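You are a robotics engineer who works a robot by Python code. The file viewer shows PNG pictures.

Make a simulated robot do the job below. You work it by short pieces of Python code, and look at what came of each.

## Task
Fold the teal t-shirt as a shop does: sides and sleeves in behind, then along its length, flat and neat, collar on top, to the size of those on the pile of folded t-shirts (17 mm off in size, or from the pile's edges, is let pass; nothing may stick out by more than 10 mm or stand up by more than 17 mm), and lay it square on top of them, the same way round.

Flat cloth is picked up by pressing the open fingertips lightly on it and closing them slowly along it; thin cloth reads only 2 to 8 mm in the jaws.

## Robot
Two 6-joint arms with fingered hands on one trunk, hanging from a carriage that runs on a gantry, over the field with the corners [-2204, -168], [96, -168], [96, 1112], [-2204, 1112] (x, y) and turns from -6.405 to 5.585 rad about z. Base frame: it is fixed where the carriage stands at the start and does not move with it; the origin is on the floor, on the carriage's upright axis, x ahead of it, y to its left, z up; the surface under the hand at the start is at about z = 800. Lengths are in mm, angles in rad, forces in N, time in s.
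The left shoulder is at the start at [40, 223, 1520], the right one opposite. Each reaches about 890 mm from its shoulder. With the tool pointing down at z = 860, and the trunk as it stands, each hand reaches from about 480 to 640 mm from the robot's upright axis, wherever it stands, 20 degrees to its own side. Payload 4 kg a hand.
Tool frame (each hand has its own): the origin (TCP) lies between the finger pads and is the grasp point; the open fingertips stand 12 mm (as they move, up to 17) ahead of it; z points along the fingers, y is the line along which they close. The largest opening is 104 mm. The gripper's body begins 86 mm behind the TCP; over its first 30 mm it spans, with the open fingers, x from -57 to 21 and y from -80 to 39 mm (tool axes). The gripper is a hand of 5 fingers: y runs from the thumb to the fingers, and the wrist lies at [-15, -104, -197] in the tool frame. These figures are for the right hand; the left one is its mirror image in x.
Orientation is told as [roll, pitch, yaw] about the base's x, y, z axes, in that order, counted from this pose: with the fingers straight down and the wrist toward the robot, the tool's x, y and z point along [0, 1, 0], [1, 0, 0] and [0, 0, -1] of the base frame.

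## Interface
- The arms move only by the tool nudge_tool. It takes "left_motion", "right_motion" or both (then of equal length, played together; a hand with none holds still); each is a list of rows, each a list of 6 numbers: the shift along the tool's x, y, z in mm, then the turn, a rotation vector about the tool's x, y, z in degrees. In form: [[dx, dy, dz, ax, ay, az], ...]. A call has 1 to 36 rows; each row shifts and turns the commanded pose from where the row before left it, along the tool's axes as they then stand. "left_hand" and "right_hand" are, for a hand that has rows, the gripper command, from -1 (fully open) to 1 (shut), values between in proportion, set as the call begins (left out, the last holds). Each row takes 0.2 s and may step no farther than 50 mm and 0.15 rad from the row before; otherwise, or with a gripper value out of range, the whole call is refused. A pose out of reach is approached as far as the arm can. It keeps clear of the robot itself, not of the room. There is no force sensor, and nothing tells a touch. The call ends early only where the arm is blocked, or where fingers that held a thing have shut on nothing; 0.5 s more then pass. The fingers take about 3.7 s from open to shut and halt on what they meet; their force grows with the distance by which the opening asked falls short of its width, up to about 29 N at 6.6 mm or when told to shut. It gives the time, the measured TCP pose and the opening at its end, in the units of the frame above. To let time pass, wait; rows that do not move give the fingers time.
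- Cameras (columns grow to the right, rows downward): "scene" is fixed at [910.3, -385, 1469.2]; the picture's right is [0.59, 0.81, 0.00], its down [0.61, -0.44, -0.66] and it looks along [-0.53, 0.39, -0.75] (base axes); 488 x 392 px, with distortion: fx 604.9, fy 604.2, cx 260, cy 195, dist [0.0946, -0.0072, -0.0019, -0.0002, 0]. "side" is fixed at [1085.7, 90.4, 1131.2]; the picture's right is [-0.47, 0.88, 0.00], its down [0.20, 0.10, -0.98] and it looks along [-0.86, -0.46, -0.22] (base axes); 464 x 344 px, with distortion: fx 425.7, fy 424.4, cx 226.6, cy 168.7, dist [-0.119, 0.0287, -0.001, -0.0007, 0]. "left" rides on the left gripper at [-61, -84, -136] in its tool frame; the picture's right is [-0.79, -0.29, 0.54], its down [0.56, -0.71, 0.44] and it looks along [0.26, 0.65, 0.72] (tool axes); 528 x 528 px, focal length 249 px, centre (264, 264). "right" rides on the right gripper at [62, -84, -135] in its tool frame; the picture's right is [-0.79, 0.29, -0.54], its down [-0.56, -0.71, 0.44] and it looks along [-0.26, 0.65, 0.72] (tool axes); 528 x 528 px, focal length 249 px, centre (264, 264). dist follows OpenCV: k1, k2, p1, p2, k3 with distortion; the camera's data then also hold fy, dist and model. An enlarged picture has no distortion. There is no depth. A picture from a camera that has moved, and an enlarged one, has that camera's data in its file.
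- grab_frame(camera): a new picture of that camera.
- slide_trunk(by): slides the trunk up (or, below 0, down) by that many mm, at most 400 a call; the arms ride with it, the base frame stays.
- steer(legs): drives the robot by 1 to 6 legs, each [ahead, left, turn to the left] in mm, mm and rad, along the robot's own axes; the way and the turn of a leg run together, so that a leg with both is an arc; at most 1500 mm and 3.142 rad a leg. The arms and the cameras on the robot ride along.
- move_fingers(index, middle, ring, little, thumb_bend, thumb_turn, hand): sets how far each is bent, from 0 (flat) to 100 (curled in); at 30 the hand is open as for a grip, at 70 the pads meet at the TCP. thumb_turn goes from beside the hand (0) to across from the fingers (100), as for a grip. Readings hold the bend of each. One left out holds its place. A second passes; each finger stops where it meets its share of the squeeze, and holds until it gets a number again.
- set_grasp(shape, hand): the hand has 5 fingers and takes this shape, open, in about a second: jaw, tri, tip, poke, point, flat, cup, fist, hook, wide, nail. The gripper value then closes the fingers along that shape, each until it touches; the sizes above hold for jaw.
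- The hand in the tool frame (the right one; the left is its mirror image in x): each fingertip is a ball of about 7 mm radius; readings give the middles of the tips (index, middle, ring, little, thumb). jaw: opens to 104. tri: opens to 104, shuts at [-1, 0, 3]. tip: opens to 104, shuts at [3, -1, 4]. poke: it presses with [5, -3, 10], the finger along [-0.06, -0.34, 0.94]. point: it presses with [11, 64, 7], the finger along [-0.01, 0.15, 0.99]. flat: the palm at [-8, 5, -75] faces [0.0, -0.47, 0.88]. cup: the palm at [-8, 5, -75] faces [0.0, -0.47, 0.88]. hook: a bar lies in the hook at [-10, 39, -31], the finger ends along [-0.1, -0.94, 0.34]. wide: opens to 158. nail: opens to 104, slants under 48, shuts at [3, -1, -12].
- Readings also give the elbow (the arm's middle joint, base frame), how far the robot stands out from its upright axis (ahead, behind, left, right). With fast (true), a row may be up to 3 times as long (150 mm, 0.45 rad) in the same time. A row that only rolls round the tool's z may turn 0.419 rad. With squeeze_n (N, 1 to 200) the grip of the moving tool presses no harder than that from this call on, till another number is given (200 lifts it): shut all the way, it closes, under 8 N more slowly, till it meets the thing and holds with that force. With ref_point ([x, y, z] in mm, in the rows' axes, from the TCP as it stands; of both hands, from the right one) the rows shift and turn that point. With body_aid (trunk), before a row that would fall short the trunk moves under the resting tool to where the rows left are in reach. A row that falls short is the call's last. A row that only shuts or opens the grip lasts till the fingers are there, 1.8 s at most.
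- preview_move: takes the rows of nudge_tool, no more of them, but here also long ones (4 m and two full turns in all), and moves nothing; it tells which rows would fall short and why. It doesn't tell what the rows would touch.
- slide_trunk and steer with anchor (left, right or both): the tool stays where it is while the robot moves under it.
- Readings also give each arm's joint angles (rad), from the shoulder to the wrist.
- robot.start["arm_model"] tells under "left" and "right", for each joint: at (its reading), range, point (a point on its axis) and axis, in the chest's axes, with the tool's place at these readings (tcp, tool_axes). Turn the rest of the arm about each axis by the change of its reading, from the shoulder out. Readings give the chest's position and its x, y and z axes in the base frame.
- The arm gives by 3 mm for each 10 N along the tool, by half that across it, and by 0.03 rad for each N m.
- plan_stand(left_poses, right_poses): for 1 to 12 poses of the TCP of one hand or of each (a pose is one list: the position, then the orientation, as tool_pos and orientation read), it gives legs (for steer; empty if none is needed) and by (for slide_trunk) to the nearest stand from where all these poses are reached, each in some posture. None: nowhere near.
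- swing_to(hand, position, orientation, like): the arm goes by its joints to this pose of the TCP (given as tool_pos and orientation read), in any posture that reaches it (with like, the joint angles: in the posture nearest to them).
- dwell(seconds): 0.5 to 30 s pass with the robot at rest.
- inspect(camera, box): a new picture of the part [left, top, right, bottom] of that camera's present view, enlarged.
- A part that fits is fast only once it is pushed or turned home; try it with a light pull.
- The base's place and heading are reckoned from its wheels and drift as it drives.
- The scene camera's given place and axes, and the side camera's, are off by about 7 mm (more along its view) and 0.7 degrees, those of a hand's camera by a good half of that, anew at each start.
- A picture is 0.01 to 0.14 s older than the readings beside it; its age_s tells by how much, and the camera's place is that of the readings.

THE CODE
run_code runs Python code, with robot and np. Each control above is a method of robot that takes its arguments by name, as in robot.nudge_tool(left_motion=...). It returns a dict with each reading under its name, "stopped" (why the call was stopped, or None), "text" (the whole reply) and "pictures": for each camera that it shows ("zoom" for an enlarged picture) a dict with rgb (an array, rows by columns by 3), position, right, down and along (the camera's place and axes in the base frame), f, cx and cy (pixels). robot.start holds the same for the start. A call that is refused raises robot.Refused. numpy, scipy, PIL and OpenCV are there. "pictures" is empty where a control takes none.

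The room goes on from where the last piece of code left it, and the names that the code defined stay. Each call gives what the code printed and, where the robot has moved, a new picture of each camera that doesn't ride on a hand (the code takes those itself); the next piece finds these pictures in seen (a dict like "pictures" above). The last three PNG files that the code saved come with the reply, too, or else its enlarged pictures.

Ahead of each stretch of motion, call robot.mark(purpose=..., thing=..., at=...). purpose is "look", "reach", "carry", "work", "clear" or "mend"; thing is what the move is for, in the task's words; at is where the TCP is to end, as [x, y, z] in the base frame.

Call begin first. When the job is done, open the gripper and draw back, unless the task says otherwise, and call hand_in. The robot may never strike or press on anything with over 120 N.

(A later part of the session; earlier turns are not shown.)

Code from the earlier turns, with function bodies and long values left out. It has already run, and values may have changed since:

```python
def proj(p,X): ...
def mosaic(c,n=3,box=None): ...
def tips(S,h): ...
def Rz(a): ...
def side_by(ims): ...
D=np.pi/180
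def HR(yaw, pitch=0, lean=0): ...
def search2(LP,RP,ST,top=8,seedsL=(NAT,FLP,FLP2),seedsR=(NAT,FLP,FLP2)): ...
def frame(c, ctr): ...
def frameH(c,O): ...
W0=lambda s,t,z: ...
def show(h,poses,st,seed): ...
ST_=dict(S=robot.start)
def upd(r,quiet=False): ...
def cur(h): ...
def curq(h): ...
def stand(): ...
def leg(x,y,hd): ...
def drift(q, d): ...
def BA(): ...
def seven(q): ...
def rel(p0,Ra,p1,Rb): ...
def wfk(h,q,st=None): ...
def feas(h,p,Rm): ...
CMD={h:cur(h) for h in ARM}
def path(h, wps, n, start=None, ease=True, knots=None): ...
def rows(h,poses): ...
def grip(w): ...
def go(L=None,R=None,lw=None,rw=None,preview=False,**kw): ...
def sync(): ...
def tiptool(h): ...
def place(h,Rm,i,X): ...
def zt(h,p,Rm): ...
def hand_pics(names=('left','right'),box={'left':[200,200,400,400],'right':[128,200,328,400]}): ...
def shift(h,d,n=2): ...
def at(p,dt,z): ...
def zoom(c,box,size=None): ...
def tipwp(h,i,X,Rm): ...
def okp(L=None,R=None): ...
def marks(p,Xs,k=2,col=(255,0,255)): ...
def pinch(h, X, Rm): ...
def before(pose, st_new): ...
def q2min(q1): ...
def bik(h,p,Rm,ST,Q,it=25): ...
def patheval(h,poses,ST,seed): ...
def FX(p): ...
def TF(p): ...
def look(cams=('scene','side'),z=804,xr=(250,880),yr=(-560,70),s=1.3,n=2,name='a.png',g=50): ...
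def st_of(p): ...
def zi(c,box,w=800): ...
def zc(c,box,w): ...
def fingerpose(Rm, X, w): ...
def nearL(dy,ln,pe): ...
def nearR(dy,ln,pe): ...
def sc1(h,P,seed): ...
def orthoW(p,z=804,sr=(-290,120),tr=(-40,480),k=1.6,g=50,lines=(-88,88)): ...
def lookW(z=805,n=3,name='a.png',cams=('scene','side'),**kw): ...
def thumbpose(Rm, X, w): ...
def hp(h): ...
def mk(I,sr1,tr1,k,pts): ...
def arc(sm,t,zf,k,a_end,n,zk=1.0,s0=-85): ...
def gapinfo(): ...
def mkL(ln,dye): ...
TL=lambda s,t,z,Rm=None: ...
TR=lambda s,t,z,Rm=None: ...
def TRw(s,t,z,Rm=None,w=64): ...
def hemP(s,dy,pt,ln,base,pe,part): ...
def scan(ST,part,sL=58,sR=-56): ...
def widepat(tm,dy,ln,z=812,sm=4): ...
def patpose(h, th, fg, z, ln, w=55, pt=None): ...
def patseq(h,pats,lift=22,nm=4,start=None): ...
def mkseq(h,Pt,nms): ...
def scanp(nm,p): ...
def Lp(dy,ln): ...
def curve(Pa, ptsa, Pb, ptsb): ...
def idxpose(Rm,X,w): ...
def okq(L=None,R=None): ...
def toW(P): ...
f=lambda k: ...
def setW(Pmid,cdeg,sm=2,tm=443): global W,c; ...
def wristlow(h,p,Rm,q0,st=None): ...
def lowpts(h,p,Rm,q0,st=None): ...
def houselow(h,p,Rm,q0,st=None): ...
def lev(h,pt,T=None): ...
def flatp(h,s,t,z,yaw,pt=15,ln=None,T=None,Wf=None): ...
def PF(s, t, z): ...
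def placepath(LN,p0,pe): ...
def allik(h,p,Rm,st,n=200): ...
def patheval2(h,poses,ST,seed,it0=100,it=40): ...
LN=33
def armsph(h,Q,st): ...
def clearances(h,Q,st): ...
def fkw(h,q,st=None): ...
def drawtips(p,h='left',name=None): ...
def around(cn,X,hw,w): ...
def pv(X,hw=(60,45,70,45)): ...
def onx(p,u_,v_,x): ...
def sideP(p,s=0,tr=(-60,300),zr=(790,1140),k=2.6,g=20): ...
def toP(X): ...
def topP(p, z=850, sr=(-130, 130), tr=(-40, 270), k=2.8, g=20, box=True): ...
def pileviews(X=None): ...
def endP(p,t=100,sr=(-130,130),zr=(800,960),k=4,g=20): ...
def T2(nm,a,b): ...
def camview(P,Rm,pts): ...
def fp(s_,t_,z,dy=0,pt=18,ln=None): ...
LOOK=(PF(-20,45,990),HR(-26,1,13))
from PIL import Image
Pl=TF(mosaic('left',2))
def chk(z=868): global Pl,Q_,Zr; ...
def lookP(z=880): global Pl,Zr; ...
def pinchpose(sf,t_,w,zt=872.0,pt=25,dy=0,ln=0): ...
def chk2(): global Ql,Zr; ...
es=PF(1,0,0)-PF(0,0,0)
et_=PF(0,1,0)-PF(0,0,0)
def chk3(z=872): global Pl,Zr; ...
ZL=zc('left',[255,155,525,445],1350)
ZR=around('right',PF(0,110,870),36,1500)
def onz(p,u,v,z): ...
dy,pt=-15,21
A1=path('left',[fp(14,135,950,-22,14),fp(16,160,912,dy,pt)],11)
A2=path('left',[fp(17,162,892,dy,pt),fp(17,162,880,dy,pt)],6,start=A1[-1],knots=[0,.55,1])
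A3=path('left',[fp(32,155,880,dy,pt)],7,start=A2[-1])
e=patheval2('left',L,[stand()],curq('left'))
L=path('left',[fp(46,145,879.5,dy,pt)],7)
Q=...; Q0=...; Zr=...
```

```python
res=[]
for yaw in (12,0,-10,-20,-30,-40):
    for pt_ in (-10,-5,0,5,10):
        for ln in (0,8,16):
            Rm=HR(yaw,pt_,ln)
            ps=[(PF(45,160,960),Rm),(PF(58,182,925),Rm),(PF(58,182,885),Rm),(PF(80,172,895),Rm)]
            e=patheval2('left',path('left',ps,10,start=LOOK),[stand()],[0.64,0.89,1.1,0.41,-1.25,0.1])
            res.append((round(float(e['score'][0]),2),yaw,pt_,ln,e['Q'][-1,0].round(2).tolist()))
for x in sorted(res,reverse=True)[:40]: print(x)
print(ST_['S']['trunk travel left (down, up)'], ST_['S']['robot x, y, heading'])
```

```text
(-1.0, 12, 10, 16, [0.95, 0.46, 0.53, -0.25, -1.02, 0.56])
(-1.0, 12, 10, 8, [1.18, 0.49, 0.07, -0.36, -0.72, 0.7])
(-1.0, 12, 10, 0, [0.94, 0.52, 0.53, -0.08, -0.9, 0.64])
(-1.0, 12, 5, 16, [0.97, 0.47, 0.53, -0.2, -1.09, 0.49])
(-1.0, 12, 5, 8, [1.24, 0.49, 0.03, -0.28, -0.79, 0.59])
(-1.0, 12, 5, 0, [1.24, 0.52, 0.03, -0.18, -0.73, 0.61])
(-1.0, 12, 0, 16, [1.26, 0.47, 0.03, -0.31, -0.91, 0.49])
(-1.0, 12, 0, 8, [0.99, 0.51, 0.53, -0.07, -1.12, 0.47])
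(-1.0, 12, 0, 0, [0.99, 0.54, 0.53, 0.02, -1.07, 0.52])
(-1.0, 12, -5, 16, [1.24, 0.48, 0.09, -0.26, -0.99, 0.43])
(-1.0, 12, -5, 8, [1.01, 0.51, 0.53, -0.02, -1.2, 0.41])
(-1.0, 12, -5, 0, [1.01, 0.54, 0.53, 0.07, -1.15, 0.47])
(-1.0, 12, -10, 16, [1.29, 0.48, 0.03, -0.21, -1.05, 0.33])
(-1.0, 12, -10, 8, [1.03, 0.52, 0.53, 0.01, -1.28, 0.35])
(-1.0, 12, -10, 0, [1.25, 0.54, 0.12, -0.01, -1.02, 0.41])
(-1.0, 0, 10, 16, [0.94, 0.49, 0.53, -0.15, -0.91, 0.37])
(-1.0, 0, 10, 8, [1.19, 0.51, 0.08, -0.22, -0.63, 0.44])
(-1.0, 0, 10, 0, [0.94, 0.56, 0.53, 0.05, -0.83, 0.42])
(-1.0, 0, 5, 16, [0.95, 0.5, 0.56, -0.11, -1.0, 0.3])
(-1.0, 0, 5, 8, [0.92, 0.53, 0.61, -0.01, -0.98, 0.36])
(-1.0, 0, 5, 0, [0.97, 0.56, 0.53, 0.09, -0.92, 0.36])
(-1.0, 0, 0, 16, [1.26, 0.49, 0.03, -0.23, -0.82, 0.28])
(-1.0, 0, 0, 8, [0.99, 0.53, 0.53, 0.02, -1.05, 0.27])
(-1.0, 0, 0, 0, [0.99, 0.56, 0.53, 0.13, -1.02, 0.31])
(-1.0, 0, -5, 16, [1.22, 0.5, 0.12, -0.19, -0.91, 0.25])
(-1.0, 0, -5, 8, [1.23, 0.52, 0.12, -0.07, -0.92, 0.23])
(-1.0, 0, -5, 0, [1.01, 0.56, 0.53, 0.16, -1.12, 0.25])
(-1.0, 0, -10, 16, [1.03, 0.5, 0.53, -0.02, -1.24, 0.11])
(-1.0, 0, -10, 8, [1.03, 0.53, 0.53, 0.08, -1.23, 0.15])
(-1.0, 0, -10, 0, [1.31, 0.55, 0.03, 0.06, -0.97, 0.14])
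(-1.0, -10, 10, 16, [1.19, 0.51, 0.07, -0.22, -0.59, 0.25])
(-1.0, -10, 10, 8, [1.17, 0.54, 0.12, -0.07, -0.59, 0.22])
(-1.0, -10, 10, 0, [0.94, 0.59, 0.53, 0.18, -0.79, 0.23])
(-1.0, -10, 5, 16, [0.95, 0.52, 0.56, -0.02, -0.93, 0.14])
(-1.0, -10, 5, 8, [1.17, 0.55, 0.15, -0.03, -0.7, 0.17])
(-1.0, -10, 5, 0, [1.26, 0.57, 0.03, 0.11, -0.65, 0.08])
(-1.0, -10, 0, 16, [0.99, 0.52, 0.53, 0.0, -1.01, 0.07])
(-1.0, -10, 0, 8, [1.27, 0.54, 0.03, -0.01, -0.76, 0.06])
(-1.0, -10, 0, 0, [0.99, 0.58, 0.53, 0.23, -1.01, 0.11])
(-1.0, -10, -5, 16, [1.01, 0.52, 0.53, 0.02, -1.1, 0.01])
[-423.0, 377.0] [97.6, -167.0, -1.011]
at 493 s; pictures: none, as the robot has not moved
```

```python
res=[]
for yaw in (-35,-45,-55,-65,-78):
    for pt_ in (-10,-4,2,8):
        for ln in (12,18,24,30,36):
            Rm=HR(yaw,pt_,ln)
            ps=[(PF(35,170,965),Rm),(PF(48,206,925),Rm),(PF(48,206,883),Rm),(PF(70,192,893),Rm)]
            e=patheval2('left',path('left',ps,10,start=LOOK),[stand()],[0.64,0.89,1.1,0.41,-1.25,0.1])
            res.append((round(float(e['score'][0]),2),yaw,pt_,ln,e['Q'][-1,0].round(2).tolist()))
for x in sorted([x for x in res if x[0]>0.3],key=lambda x:(x[3],x[2],x[1])): print(x)
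print(LN)
```

```text
33
at 493 s; pictures: none, as the robot has not moved
```

```python
for yaw,pt_,ln in ((-45,2,24),(-45,8,30),(-60,2,33),(-78,2,33),(-78,8,36),(-78,0,45),(-60,0,45)):
    Rm=HR(yaw,pt_,ln); print(yaw,pt_,ln)
    show('left',[(PF(35,170,965),Rm),(PF(48,206,883),Rm),(PF(70,192,893),Rm)],stand(),[0.64,0.89,1.1,0.41,-1.25,0.1])
```

```text
-45 2 24
  l [1090. -309.  965.] q [ 1.31  0.58  0.11  0.1  -0.7  -0.56] err 65.0 marg 0.08 sv 9 cl 212
  l [1111. -341.  883.] q [ 0.96  0.53  0.53  0.19 -0.81 -0.46] err 104.6 marg 0.50 sv 32 cl 170
  l [1129. -323.  893.] q [ 0.97  0.55  0.53  0.23 -0.83 -0.52] err 117.6 marg 0.50 sv 30 cl 179
-45 8 30
  l [1090. -309.  965.] q [ 1.23  0.58  0.17 -0.   -0.55 -0.43] err 42.2 marg 0.14 sv 2 cl 216
  l [1111. -341.  883.] q [ 0.91  0.51  0.53  0.09 -0.64 -0.37] err 86.3 marg 0.50 sv 36 cl 154
  l [1129. -323.  893.] q [ 0.92  0.54  0.53  0.13 -0.65 -0.42] err 96.5 marg 0.50 sv 35 cl 164
-60 2 33
  l [1090. -309.  965.] q [ 1.05  0.63  0.53  0.3  -0.81 -0.81] err 34.1 marg 0.50 sv 29 cl 223
  l [1111. -341.  883.] q [ 0.94  0.54  0.53  0.27 -0.7  -0.75] err 85.2 marg 0.50 sv 32 cl 159
  l [1129. -323.  893.] q [ 0.95  0.57  0.53  0.32 -0.73 -0.81] err 98.5 marg 0.50 sv 30 cl 168
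-78 2 33
  l [1090. -309.  965.] q [ 0.97  0.7   0.68  0.7  -0.97 -1.22] err 47.7 marg 0.64 sv 34 cl 228
  l [1111. -341.  883.] q [ 0.86  0.61  0.68  0.67 -0.85 -1.18] err 97.2 marg 0.64 sv 37 cl 154
  l [1129. -323.  893.] q [ 0.87  0.64  0.68  0.72 -0.89 -1.24] err 116.7 marg 0.64 sv 36 cl 162
-78 8 36
  l [1090. -309.  965.] q [ 1.39  0.7   0.03  0.83 -0.66 -1.68] err 29.1 marg 0.00 sv 27 cl 230
  l [1111. -341.  883.] q [ 1.24  0.62  0.03  0.9  -0.55 -1.66] err 85.8 marg 0.00 sv 27 cl 144
  l [1129. -323.  893.] q [ 0.93  0.65  0.53  0.84 -0.73 -1.36] err 110.0 marg 0.50 sv 21 cl 154
-78 0 45
  l [1090. -309.  965.] q [ 1.26  0.66  0.15  0.6  -0.57 -1.53] err 9.3 marg 0.12 sv 14 cl 214
  l [1111. -341.  883.] q [ 0.9   0.57  0.53  0.46 -0.58 -1.19] err 67.0 marg 0.50 sv 30 cl 141
  l [1129. -323.  893.] q [ 0.91  0.6   0.53  0.52 -0.62 -1.25] err 81.7 marg 0.50 sv 28 cl 151
-60 0 45
  l [1090. -309.  965.] q [ 1.41  0.57  0.03 -0.12 -0.28 -0.77] err 9.6 marg 0.00 sv 14 cl 192
  l [1111. -341.  883.] q [ 0.89  0.5   0.53  0.08 -0.57 -0.72] err 76.9 marg 0.50 sv 38 cl 144
  l [1129. -323.  893.] q [ 0.9   0.53  0.53  0.12 -0.58 -0.76] err 85.6 marg 0.50 sv 37 cl 154
at 493 s; pictures: none, as the robot has not moved
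```

```python
T2('far tip ZL-Q0',(ZL,660,94),(Q0,652,348)); T2('far tip ZL-Q',(ZL,660,94),(Q,673,142))
T2('near tip ZL-Q0',(ZL,1126,62),(Q0,981,369)); T2('near tip ZL-Q',(ZL,1126,62),(Q,1084,118))
for z in (874,877,880): print(z,onz(ZL,660,94,z),onz(Q0,652,348,z),onz(Q,673,142,z))
for z in (878,880,882): print(z,onz(ZL,1126,62,z),onz(Q0,981,369,z),onz(Q,1084,118,z))
print('seam near'); 
for z in (880,884): print(z,onz(ZL,1150,108,z),onz(Q0,858,455,z),onz(Q,990,182,z))
print('hem near', [onz(Q,915,550,z) for z in (866,868)],[onz(Q0,786,812,z) for z in (866,868)])
```

```text
far tip ZL-Q0 [ 14.6 230.2 864.5] [1.2 1.2]
far tip ZL-Q [ 11.6 227.2 869.1] [1.3 1.3]
near tip ZL-Q0 [-82.4 213.1 880.7] [0.3 0.3]
near tip ZL-Q [-83.1 210.9 883.4] [0.1 0.1]
874 [  8.4 222.4 874. ] [-15.4 220.8 874. ] [ -3.3 222.2 874. ]
877 [  6.5 220.3 877. ] [-25.4 217.4 877. ] [-13.3 218.  877. ]
880 [  4.6 218.3 880. ] [-35.5 213.9 880. ] [-23.4 213.8 880. ]
878 [-81.7 214.6 878. ] [-75.7 216.6 878. ] [-70.8 218.6 878. ]
880 [-82.2 213.3 880. ] [-80.5 214.3 880. ] [-75.4 215.7 880. ]
882 [-82.7 212.  882. ] [-85.4 211.9 882. ] [-79.9 212.8 882. ]
seam near
880 [-87.5 203.6 880. ] [-78.7 206.2 880. ] [-73.7 209.4 880. ]
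884 [-88.5 201.2 884. ] [-88.6 202.2 884. ] [-83.  204.2 884. ]
hem near [array([-78.9, 191.5, 866. ]), array([-82.4, 190. , 868. ])] [array([-80.9, 190.5, 866. ]), array([-84.7, 189.5, 868. ])]
at 493 s; pictures: none, as the robot has not moved
```

```python
a=fp(66,146,879.5,dy,pt)
L1=path('left',[a],8)+[a]*8
L2=path('left',[(a[0]+[-2,0,30],a[1]),(PF(-25,95,925),HR(-10,12,4)),LOOK],14,start=a)
e=patheval2('left',L1+L2,[stand()],curq('left')); print(e['score'],e['dq'],e['Q'][8].round(2))
if e['score'][0]>0.3 and okp(L1+L2):
    robot.mark(purpose='mend',thing='far edge of the teal t-shirt, smoothed flat',at=list(map(float,a[0])))
    r=go(L1); print(toP(tips(r,'left')).round(1).tolist())
    robot.mark(purpose='look',thing='teal t-shirt on the pile',at=list(map(float,LOOK[0])))
    r=go(L2)
    ZL0,ZR0=ZL,ZR
    lookP(878)
```

```text
[1.302] [0.091] [[ 0.63  0.56  0.56 -0.38 -0.48  1.08]]
t 496.0 stopped None base [97.7, -167.0, -1.011] chest [96.3, -164.0, 1250.0] hd -57.70
  left [1021.6, -284.4, 825.4] [ -3.4 -21.2  -2.6] w 0.0 q [ 0.62  0.56  0.58 -0.39 -0.49  1.09]
  right [166.3, -318.0, 964.8] [ 15.8 -47.8 -11.8] w 96.0 q [-1.02 -0.04  2.38 -1.56  1.05  1.56]
   left meas-cmd [-0.9  0.8  0.7] [ 0.1 -0.2  0.2] tips [[1100.7, -301.3, 883.6], [1115.1, -277.6, 882.5], [1107.0, -252.2, 881.4], [1054.6, -323.4, 891.9]]
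[[46.6, 165.0, 883.6], [65.8, 145.0, 882.5], [63.2, 118.3, 881.4], [45.0, 88.1, 882.8], [-3.2, 176.8, 891.9]]
t 499.2 stopped None base [97.7, -167.0, -1.011] chest [96.3, -164.0, 1250.0] hd -57.70
  left [1009.6, -197.6, 991.0] [ 13.1  -1.  -26.1] w 0.0 q [ 0.64  0.89  1.1   0.4  -1.25  0.1 ]
  right [166.3, -317.9, 964.8] [ 15.8 -47.8 -11.8] w 96.0 q [-1.02 -0.04  2.38 -1.56  1.05  1.56]
   left meas-cmd [-0.4  0.6  1. ] [ 0.1 -0.  -0.1] tips [[1086.1, -257.4, 1013.2], [1108.0, -240.3, 1014.7], [1108.9, -214.2, 1024.5], [1037.7, -267.0, 1028.8]]
[-143.978   60.708 1113.496]
at 499 s; pictures: scene, side, n1.png, n2.png
```

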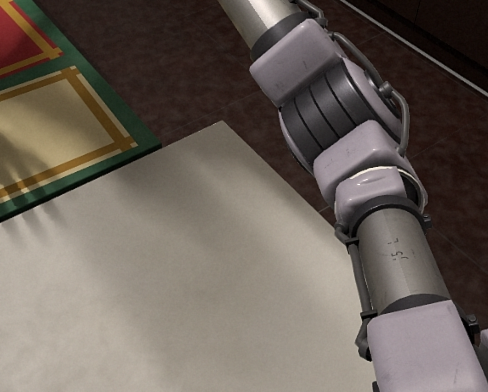

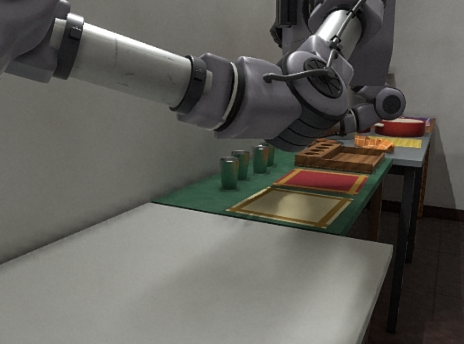

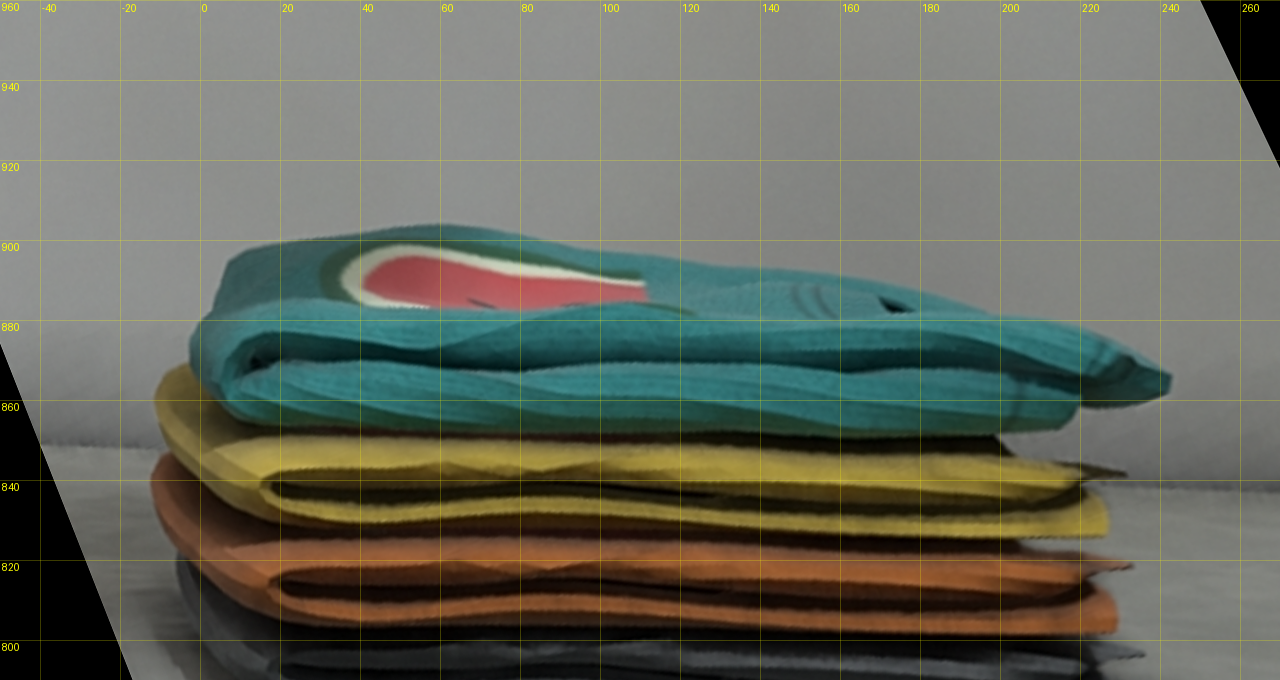

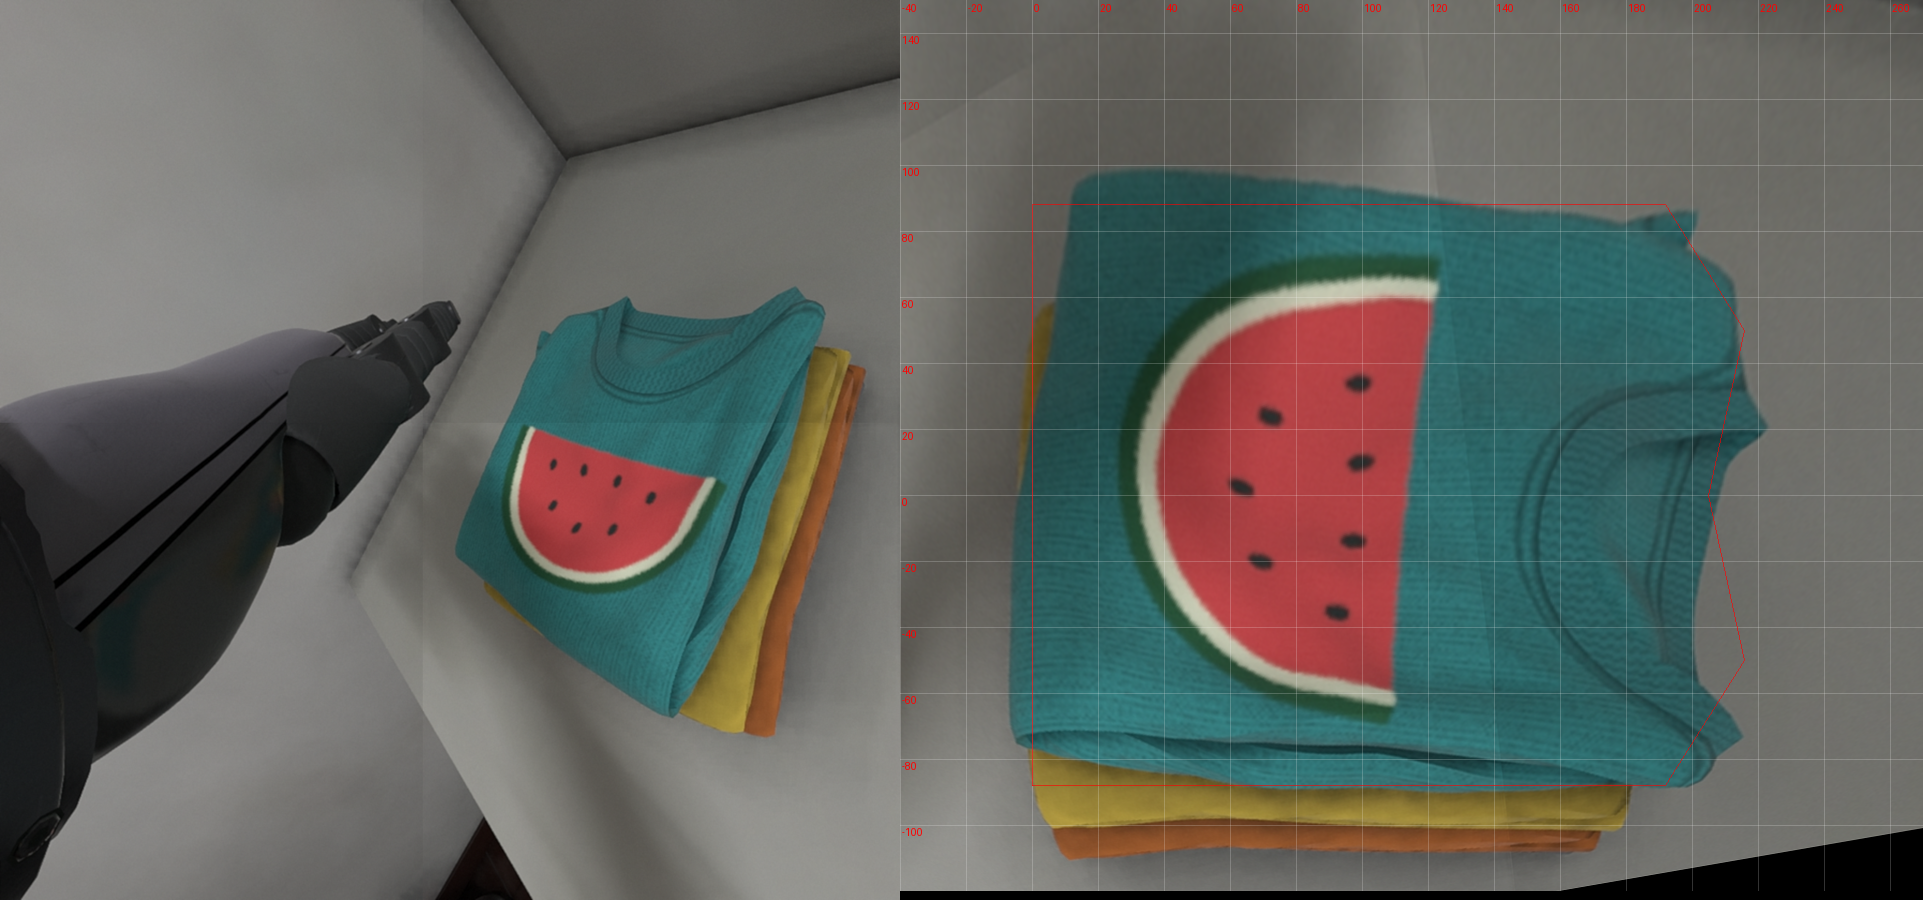

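```python
def pinch2(s_,tf,w,zt,yaw,pt,ln):
    Rm=HR(yaw,pt,ln); th=Rm@np.array([0,-(w/2+8),2.8]); fg=Rm@np.array([0,w/2+7,3.5])
    P=PF(s_,tf,0)-fg; P[2]=zt-th[2]; return P,Rm
for yaw in (-78,-65,-50):
  for pt_ in (15,22,28):
    for ln in (10,20,27,33):
        ps=[pinch2(38,38,40,925,yaw,pt_,ln),pinch2(38,38,40,875,yaw,pt_,ln),pinch2(38,38,10,875,yaw,pt_,ln),pinch2(25,27,10,882,yaw,pt_,ln)]
        e=patheval2('left',path('left',ps,14,start=LOOK),[stand()],curq('left'))
        print(yaw,pt_,ln,e['score'].round(2),e['Q'][-3,0].round(2),e['Q'][:,0,2].min().round(2),houselow('left',*ps[1],e['Q'][-3,0])[0][1][1])
```

```text
-78 15 10 [-1.] [ 0.77  0.96  0.53  1.55 -1.4  -1.49] 0.46 1105
-78 15 20 [-1.] [ 0.72  0.98  0.53  1.58 -1.1  -1.58] 0.19 1090
-78 15 27 [-1.] [ 1.17  0.94  0.03  1.41 -0.98 -2.02] 0.03 1119
-78 15 33 [-1.] [ 0.71  0.99  0.45  1.61 -0.77 -1.79] 0.44 1073
-78 22 10 [-1.] [ 1.09  0.93  0.06  1.47 -1.48 -1.74] 0.06 1091
-78 22 20 [-1.] [ 0.95  0.96  0.15  1.63 -1.17 -1.82] 0.15 1073
-78 22 27 [-1.] [ 0.63  1.01  0.52  1.83 -0.92 -1.76] 0.42 1081
-78 22 33 [-1.] [ 0.86  0.99  0.2   1.8  -0.86 -2.05] 0.09 1073
-78 28 10 [-1.] [ 0.83  0.97  0.23  1.78 -1.42 -1.6 ] 0.23 1064
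-78 28 20 [-1.] [ 0.77  0.99  0.26  1.87 -1.15 -1.78] 0.26 1059
-78 28 27 [-1.] [ 0.97  0.97  0.03  1.83 -1.08 -2.06] 0.03 1063
-78 28 33 [-1.] [ 0.69  1.02  0.34  2.05 -0.86 -2.05] 0.03 1069
-65 15 10 [-1.] [ 0.74  0.96  0.53  1.46 -1.05 -1.29] 0.44 1088
-65 15 20 [-1.] [ 0.78  0.95  0.43  1.38 -0.8  -1.4 ] 0.42 1075
-65 15 27 [0.92] [ 0.5   0.97  0.74  1.33 -0.61 -1.16] 0.74 1038
-65 15 33 [1.05] [ 0.36  0.97  0.89  1.17 -0.47 -0.98] 0.89 1006
-65 22 10 [-1.] [ 0.67  0.99  0.53  1.7  -1.01 -1.38] 0.44 1085
-65 22 20 [-1.] [ 0.63  0.99  0.53  1.65 -0.73 -1.46] 0.5 1076
-65 22 27 [0.85] [ 0.43  1.01  0.76  1.61 -0.53 -1.31] 0.76 1042
-65 22 33 [0.72] [ 0.29  1.    0.91  1.43 -0.36 -1.11] 0.91 1009
-65 28 10 [-1.] [ 0.61  1.01  0.53  1.9  -0.99 -1.47] 0.38 1079
-65 28 20 [-1.] [ 0.67  1.    0.42  1.87 -0.76 -1.66] 0.37 1072
-65 28 27 [0.78] [ 0.41  1.03  0.7   1.92 -0.5  -1.55] 0.7 1052
-65 28 33 [0.43] [ 0.26  1.03  0.88  1.82 -0.3  -1.41] 0.88 1028
-50 15 10 [-1.] [ 0.9   0.92  0.32  1.2  -0.73 -1.11] 0.03 1081
-50 15 20 [1.17] [ 0.48  0.92  0.82  0.94 -0.58 -0.61] 0.82 1006
-50 15 27 [1.35] [ 0.39  0.89  0.9   0.67 -0.51 -0.39] 0.9 974
-50 15 33 [1.41] [ 0.35  0.86  0.93  0.42 -0.46 -0.22] 0.93 948
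-50 22 10 [0.56] [ 0.61  0.97  0.59  1.45 -0.64 -1.03] 0.59 1047
-50 22 20 [0.99] [ 0.35  0.95  0.9   1.06 -0.43 -0.58] 0.9 991
-50 22 27 [1.03] [ 0.29  0.91  0.95  0.68 -0.34 -0.28] 0.95 952
-50 22 33 [1.] [ 0.27  0.86  0.94  0.31 -0.29 -0.02] 0.94 923
-50 28 10 [0.65] [ 0.51  1.    0.64  1.7  -0.56 -1.16] 0.64 1048
-50 28 20 [0.69] [ 0.27  0.97  0.93  1.2  -0.29 -0.62] 0.93 980
-50 28 27 [0.67] [ 0.23  0.9   0.95  0.64 -0.2  -0.18] 0.95 929
-50 28 33 [0.3] [ 0.24  0.85  0.87  0.02 -0.11  0.32] 0.87 897
at 499 s; pictures: none, as the robot has not moved
```

```python
ZL=zc('left',[255,155,525,445],1350); ZR=around('right',PF(0,110,870),36,1500)
def pinch3(Xf,w,zt,Rm):
    th=Rm@np.array([0,-(w/2+8),2.8]); fg=Rm@np.array([0,w/2+7,3.5])
    P=PF(Xf[0],Xf[1],0)-fg; P[2]=zt-th[2]; return P,Rm
for ori in ((-55,20,20),(-58,20,22),(-60,22,25),(-52,22,18)):
    Rm=HR(*ori); ps=[pinch3((42,36),40,925,Rm),pinch3((42,36),40,874.5,Rm),pinch3((42,36),10,874.5,Rm),pinch3((29,27),10,881,Rm)]
    e=patheval2('left',path('left',ps,14,start=LOOK),[stand()],curq('left'))
    print(ori,e['score'].round(2),e['Q'][-3,0].round(2),e['Q'][:,0,2].min().round(2))
    for P,w,T_ in ((ps[1][0],40,[[-8,27,3.5],[10,27,4],[28,28,0],[49,26,-14],[0,-28,2.8]]),(ps[2][0],3,[[-6,8.5,4],[10,8.5,4],[26,8,0],[45,9,-12],[0,-9.5,3]])):
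        print('   ',toP(P+np.array(T_)@Rm.T).round(0).tolist())
topP(ZL,876,sr=(-110,110),tr=(-30,240),k=5).save('n1.png')
```

```text
(-55, 20, 20) [0.92] [ 0.46  0.98  0.77  1.3  -0.53 -0.92] 0.77
    [[35.0, 40.0, 890.0], [50.0, 31.0, 895.0], [64.0, 23.0, 905.0], [74.0, 9.0, 924.0], [22.0, -12.0, 874.0]]
    [[36.0, 36.0, 879.0], [49.0, 28.0, 884.0], [60.0, 20.0, 893.0], [71.0, 10.0, 910.0], [34.0, 17.0, 876.0]]
(-58, 20, 22) [0.88] [ 0.46  0.98  0.76  1.37 -0.54 -1.03] 0.75
    [[35.0, 39.0, 890.0], [51.0, 32.0, 896.0], [64.0, 24.0, 906.0], [74.0, 11.0, 925.0], [24.0, -13.0, 874.0]]
    [[36.0, 36.0, 879.0], [49.0, 29.0, 884.0], [61.0, 21.0, 893.0], [71.0, 11.0, 911.0], [35.0, 17.0, 876.0]]
(-60, 22, 25) [0.86] [ 0.39  1.    0.81  1.45 -0.47 -1.09] 0.8
    [[35.0, 39.0, 891.0], [50.0, 32.0, 898.0], [63.0, 24.0, 909.0], [73.0, 11.0, 928.0], [26.0, -13.0, 874.0]]
    [[36.0, 36.0, 879.0], [49.0, 29.0, 885.0], [60.0, 21.0, 895.0], [70.0, 11.0, 913.0], [36.0, 17.0, 876.0]]
(-52, 22, 18) [0.91] [ 0.42  0.98  0.8   1.3  -0.49 -0.84] 0.8
    [[36.0, 40.0, 892.0], [50.0, 31.0, 897.0], [63.0, 22.0, 906.0], [74.0, 7.0, 924.0], [20.0, -10.0, 874.0]]
    [[36.0, 36.0, 880.0], [49.0, 28.0, 884.0], [60.0, 19.0, 892.0], [70.0, 7.0, 909.0], [33.0, 18.0, 876.0]]
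at 499 s; pictures: n1.png
```

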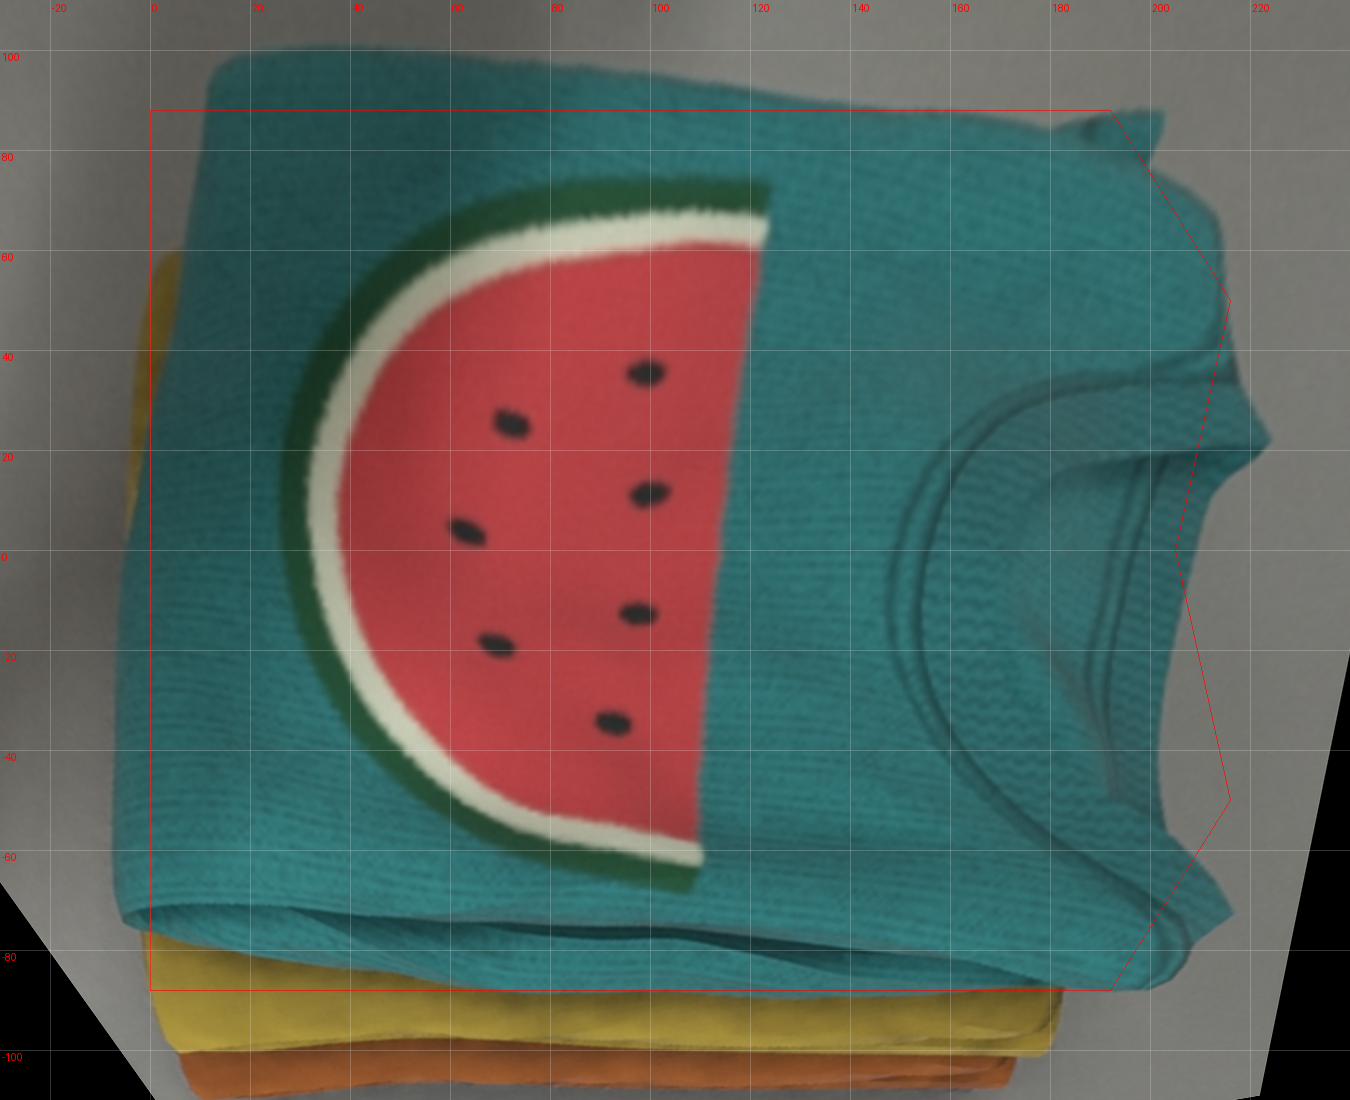

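```python
Rf=HR(-55,22,19); Xf=(42,35)
A=pinch3(Xf,42,874.3,Rf)
L=path('left',[(A[0]+[-2,2,48],HR(-49,18,18)),(A[0]+[0,0,14],Rf),A],17,knots=[0,.52,.8,1])
e=patheval2('left',L,[stand()],curq('left')); print(e['score'],e['dq'])
if okp(L):
    robot.mark(purpose='reach',thing='fold edge of the teal t-shirt on the pile',at=list(map(float,A[0])))
    upd(robot.set_grasp(shape='jaw',hand='left'),quiet=True)
    r=go(L,lw=42); print(toP(tips(r,'left')).round(1).tolist())
    chk2()
```

```text
[0.939] [0.12]
t 503.9 stopped None base [97.7, -167.0, -1.011] chest [96.4, -164.0, 1250.0] hd -57.70
  left [1051.9, -152.6, 888.0] [ 19.1 -22.  -54.9] w 41.9 q [ 0.34  1.03  0.86  1.42 -0.49 -0.9 ]
  right [166.4, -318.0, 964.8] [ 15.8 -47.8 -11.8] w 96.0 q [-1.02 -0.04  2.38 -1.56  1.05  1.56]
   left meas-cmd [-0.1  1.   0.4] [ 0.  -0.1  0.1] tips [[1062.5, -179.7, 892.8], [1075.2, -168.2, 898.0], [1085.8, -154.8, 907.4], [1037.9, -131.3, 874.5]]
[[35.2, 38.0, 892.8], [50.0, 29.6, 898.0], [63.3, 18.7, 907.4], [76.3, 8.3, 925.2], [21.5, -14.5, 874.5]]
at 504 s; pictures: scene, side, n1.png, n2.png
```

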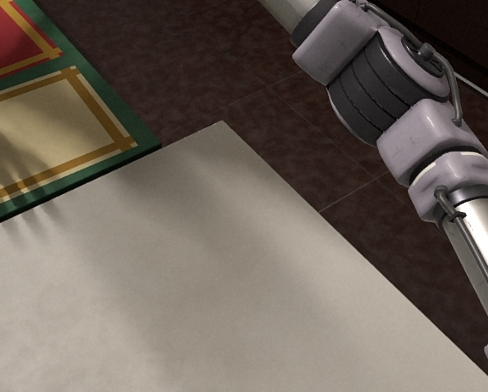

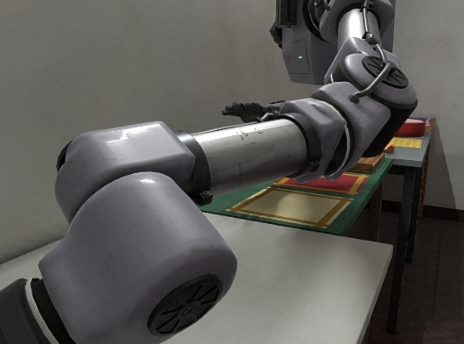

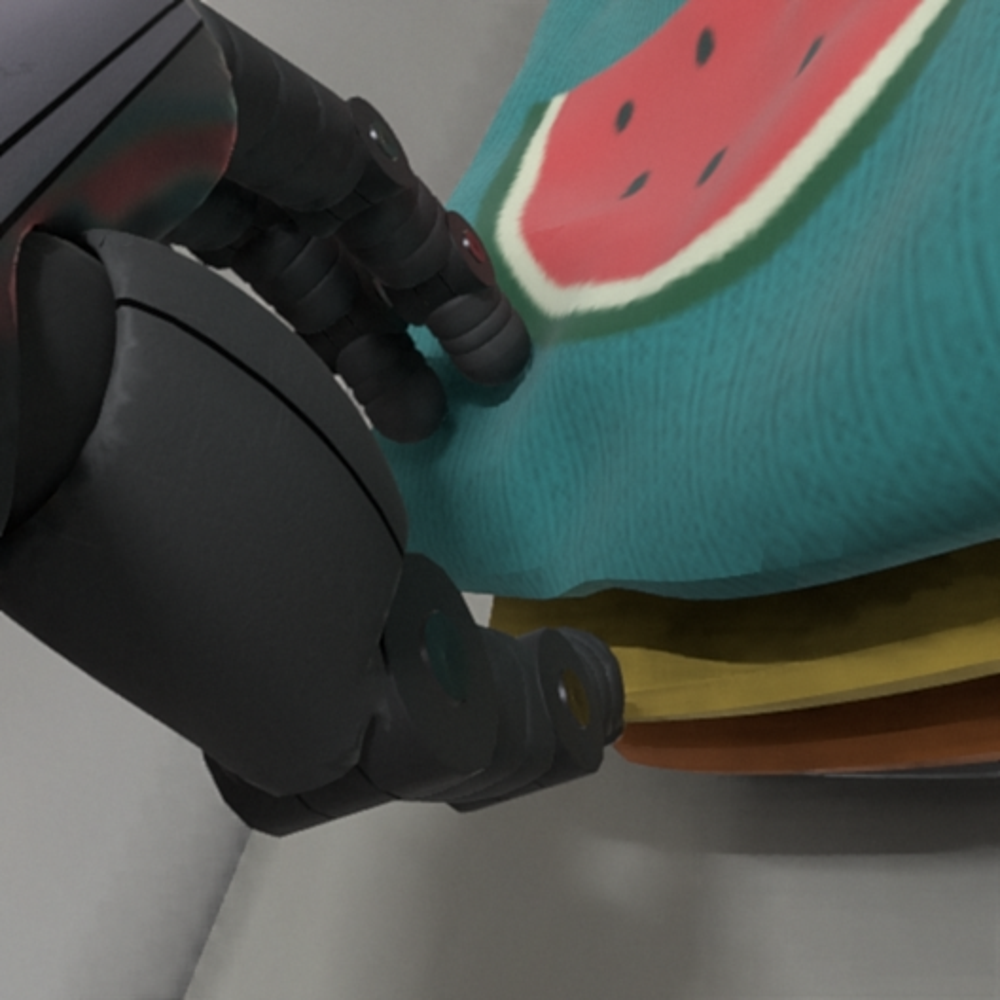

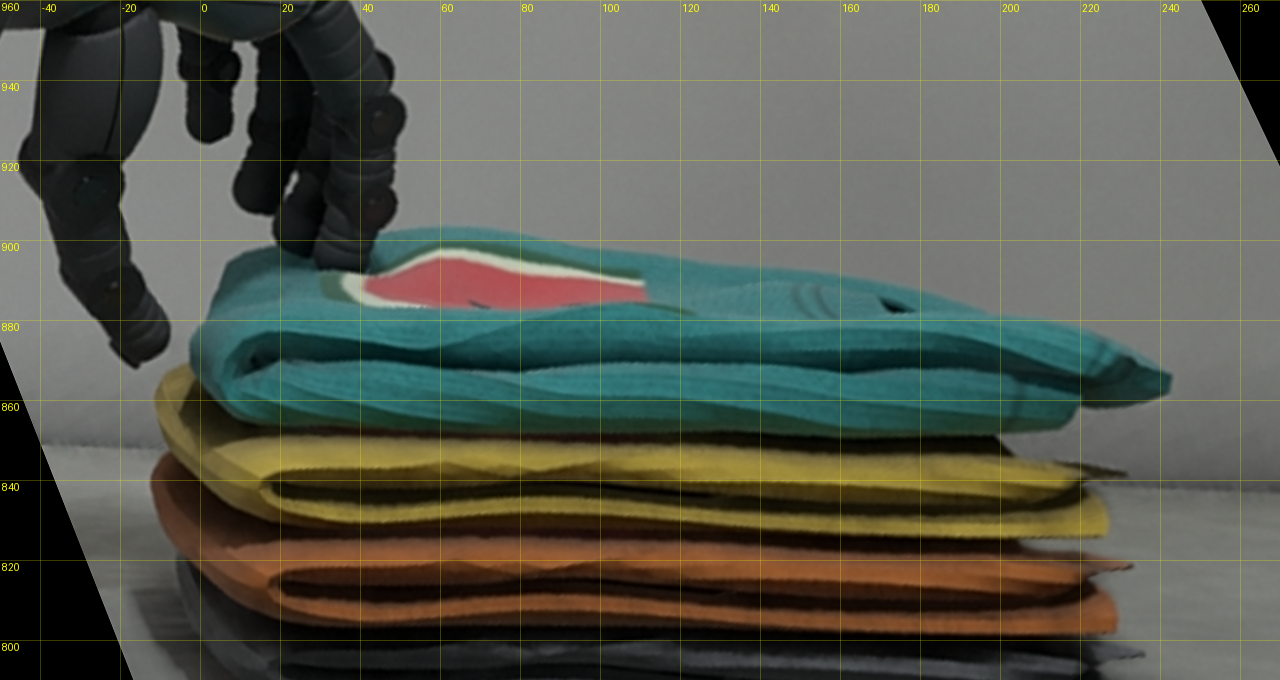

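```python
L=[pinch3(Xf,w,z,Rf) for w,z in ((37,875.2),(31,875.4),(25,875.4),(19.5,875.4),(14.5,875.5),(11,875.7),(10,876),(10,876),(10,876),(10,876),(10,876))]
robot.mark(purpose='mend',thing='fold edge of the teal t-shirt, pinched',at=list(map(float,L[-1][0])))
r=go(L,lw=0); gapinfo(); print(toP(tips(r,'left')).round(1).tolist(), r['left_bend'])
def chk4(z=878):
    global Zr,Pl
    Pl=TF(mosaic('left',2))
    side_by([Image.fromarray(Pl['rgb'][200:1000,250:1050]).resize((900,900),Image.BICUBIC),topP(Pl,z,sr=(-120,150),k=3.3)]).save('n1.png')
    Zr=around('right',PF(0,110,870),40,1500)
    sideP(Zr,tr=(-50,270),zr=(790,960),k=4).save('n2.png'); print(toP(Pl['position']))
chk4()
```

```text
t 506.2 stopped None base [97.7, -167.0, -1.011] chest [96.4, -164.0, 1250.0] hd -57.70
  left [1060.5, -164.4, 884.0] [ 19.1 -22.1 -55. ] w 0.0 q [ 0.48  0.98  0.73  1.4  -0.53 -1.02]
  right [166.4, -318.0, 964.8] [ 15.8 -47.8 -11.8] w 96.0 q [-1.02 -0.04  2.38 -1.56  1.05  1.56]
   left meas-cmd [0.  1.4 0.7] [-0.1 -0.1  0. ] tips [[1060.7, -171.6, 880.9], [1072.3, -162.2, 884.4], [1078.2, -146.8, 891.7], [1057.8, -155.9, 877.2]]
left thumb-index 16.4 thumb-middle 17.4 0.0
right thumb-index 50.6 thumb-middle 74.8 96.0
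[[35.2, 29.8, 880.9], [48.5, 23.0, 884.4], [57.6, 9.3, 891.7], [66.8, 0.1, 907.8], [35.7, 13.8, 877.2]] [68.0, 70.0, 72.0, 72.0, 70.0, 100.0]
[-104.347  -49.242  957.644]
at 506 s; pictures: scene, side, n1.png, n2.png
```

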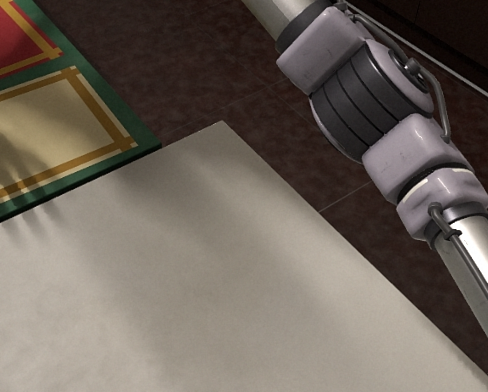

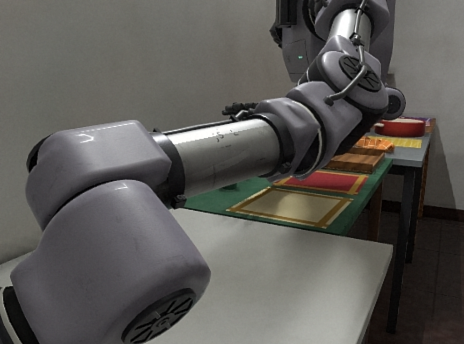

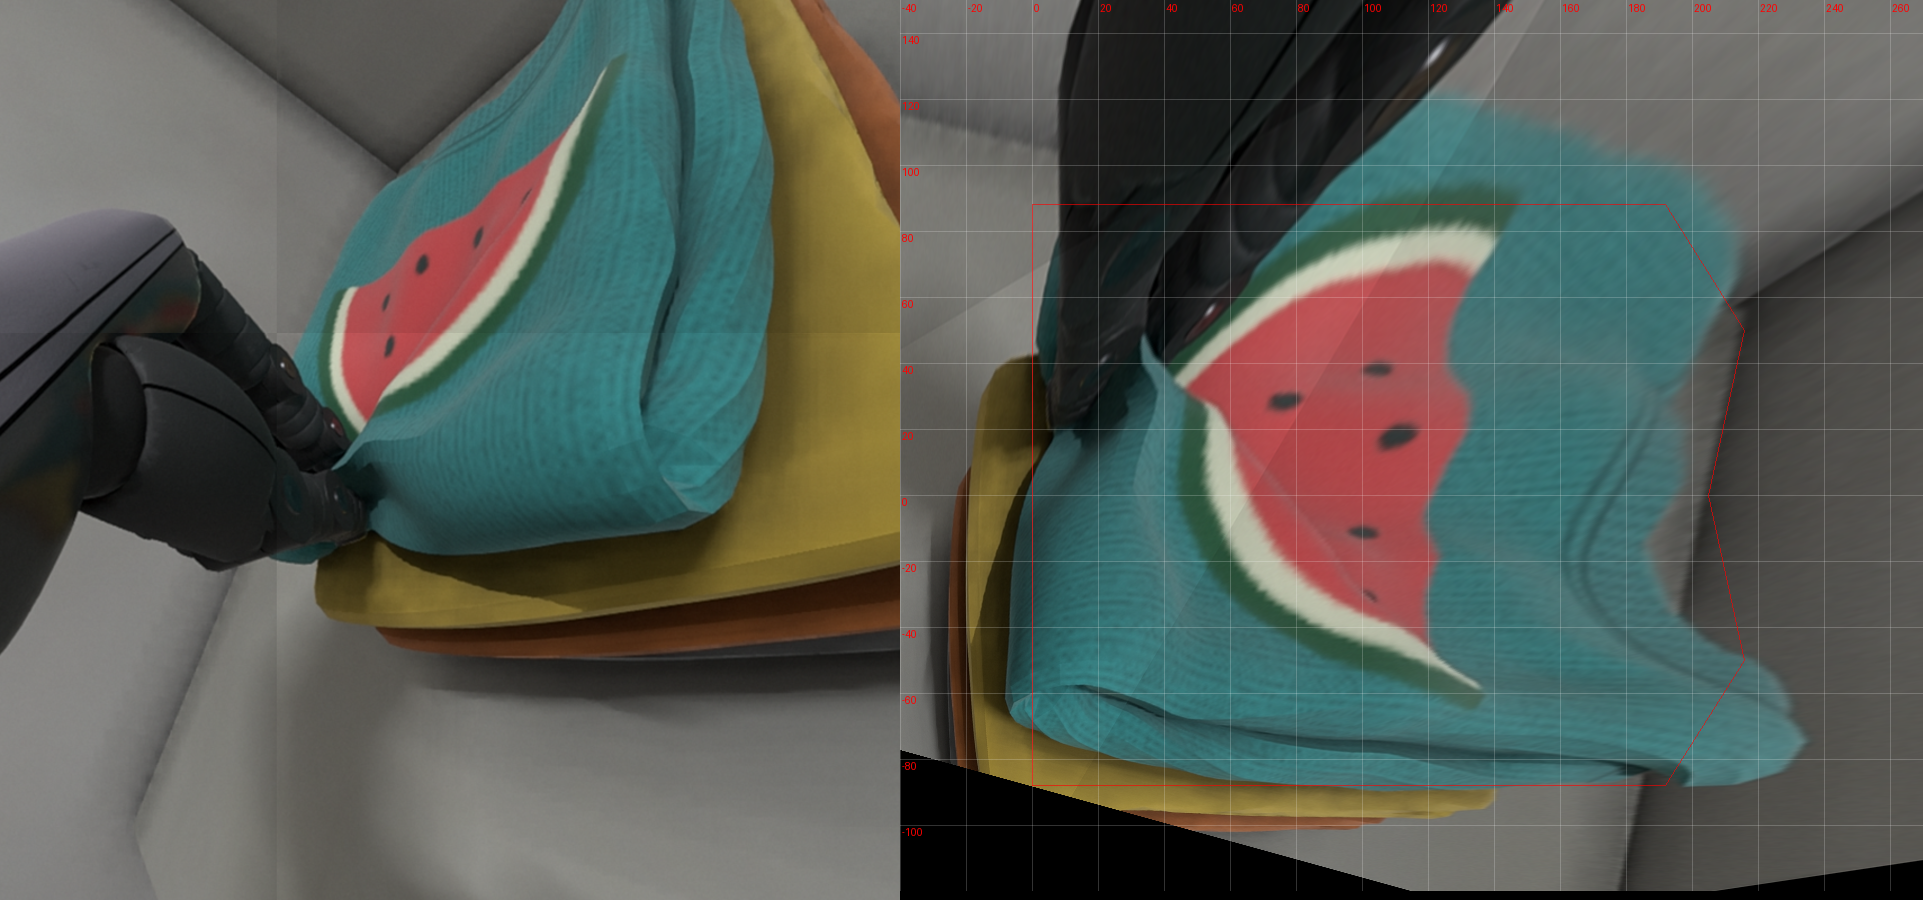

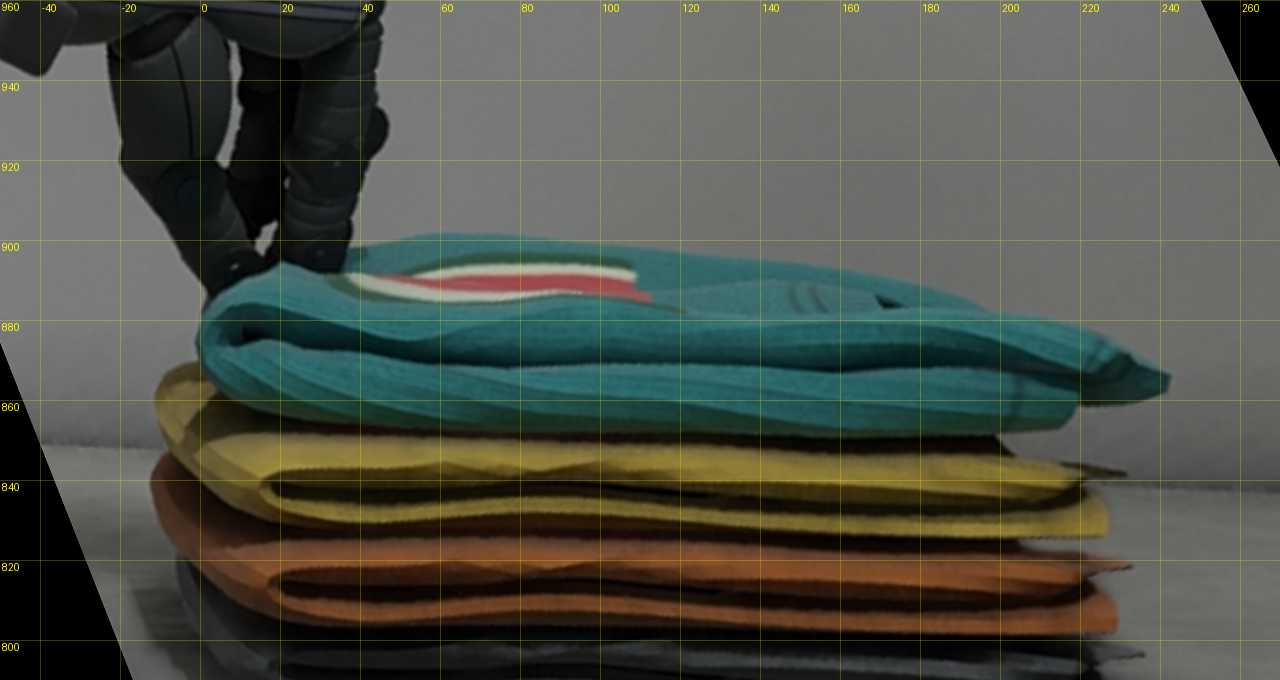

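```python
P0,Rp=CMD['left']; R2=Rz(4*D)@Rp
L=path('left',[(P0+[0,0,3]-es*3-et_*3,Rz(1*D)@Rp),(P0+[0,0,3.5]-es*13-et_*10,R2)],7)
robot.mark(purpose='mend',thing='teal t-shirt, squared on the pile',at=list(map(float,L[-1][0])))
r=go(L); gapinfo(); print(toP(tips(r,'left')).round(1).tolist())
chk4(872)
```

```text
t 507.9 stopped None base [97.6, -167.0, -1.011] chest [96.2, -164.0, 1250.0] hd -57.70
  left [1045.1, -157.3, 887.1] [ 19.1 -22.  -51.1] w 0.0 q [ 0.24  1.01  0.98  1.14 -0.41 -0.54]
  right [166.2, -318.0, 964.8] [ 15.8 -47.8 -11.8] w 96.0 q [-1.02 -0.04  2.38 -1.56  1.05  1.56]
   left meas-cmd [-0.5  1.5  0.3] [ 0.  -0.1 -0.1] tips [[1045.8, -164.4, 884.0], [1057.1, -154.7, 888.1], [1061.6, -138.6, 894.8], [1041.8, -149.0, 880.3]]
left thumb-index 16.4 thumb-middle 18.1 0.0
right thumb-index 50.6 thumb-middle 74.8 96.0
[[22.2, 19.6, 884.0], [35.3, 12.5, 888.1], [43.1, -2.3, 894.8], [51.7, -12.1, 910.9], [21.5, 3.6, 880.3]]
[-122.193  -49.58   961.045]
at 508 s; pictures: scene, side, n1.png, n2.png
```

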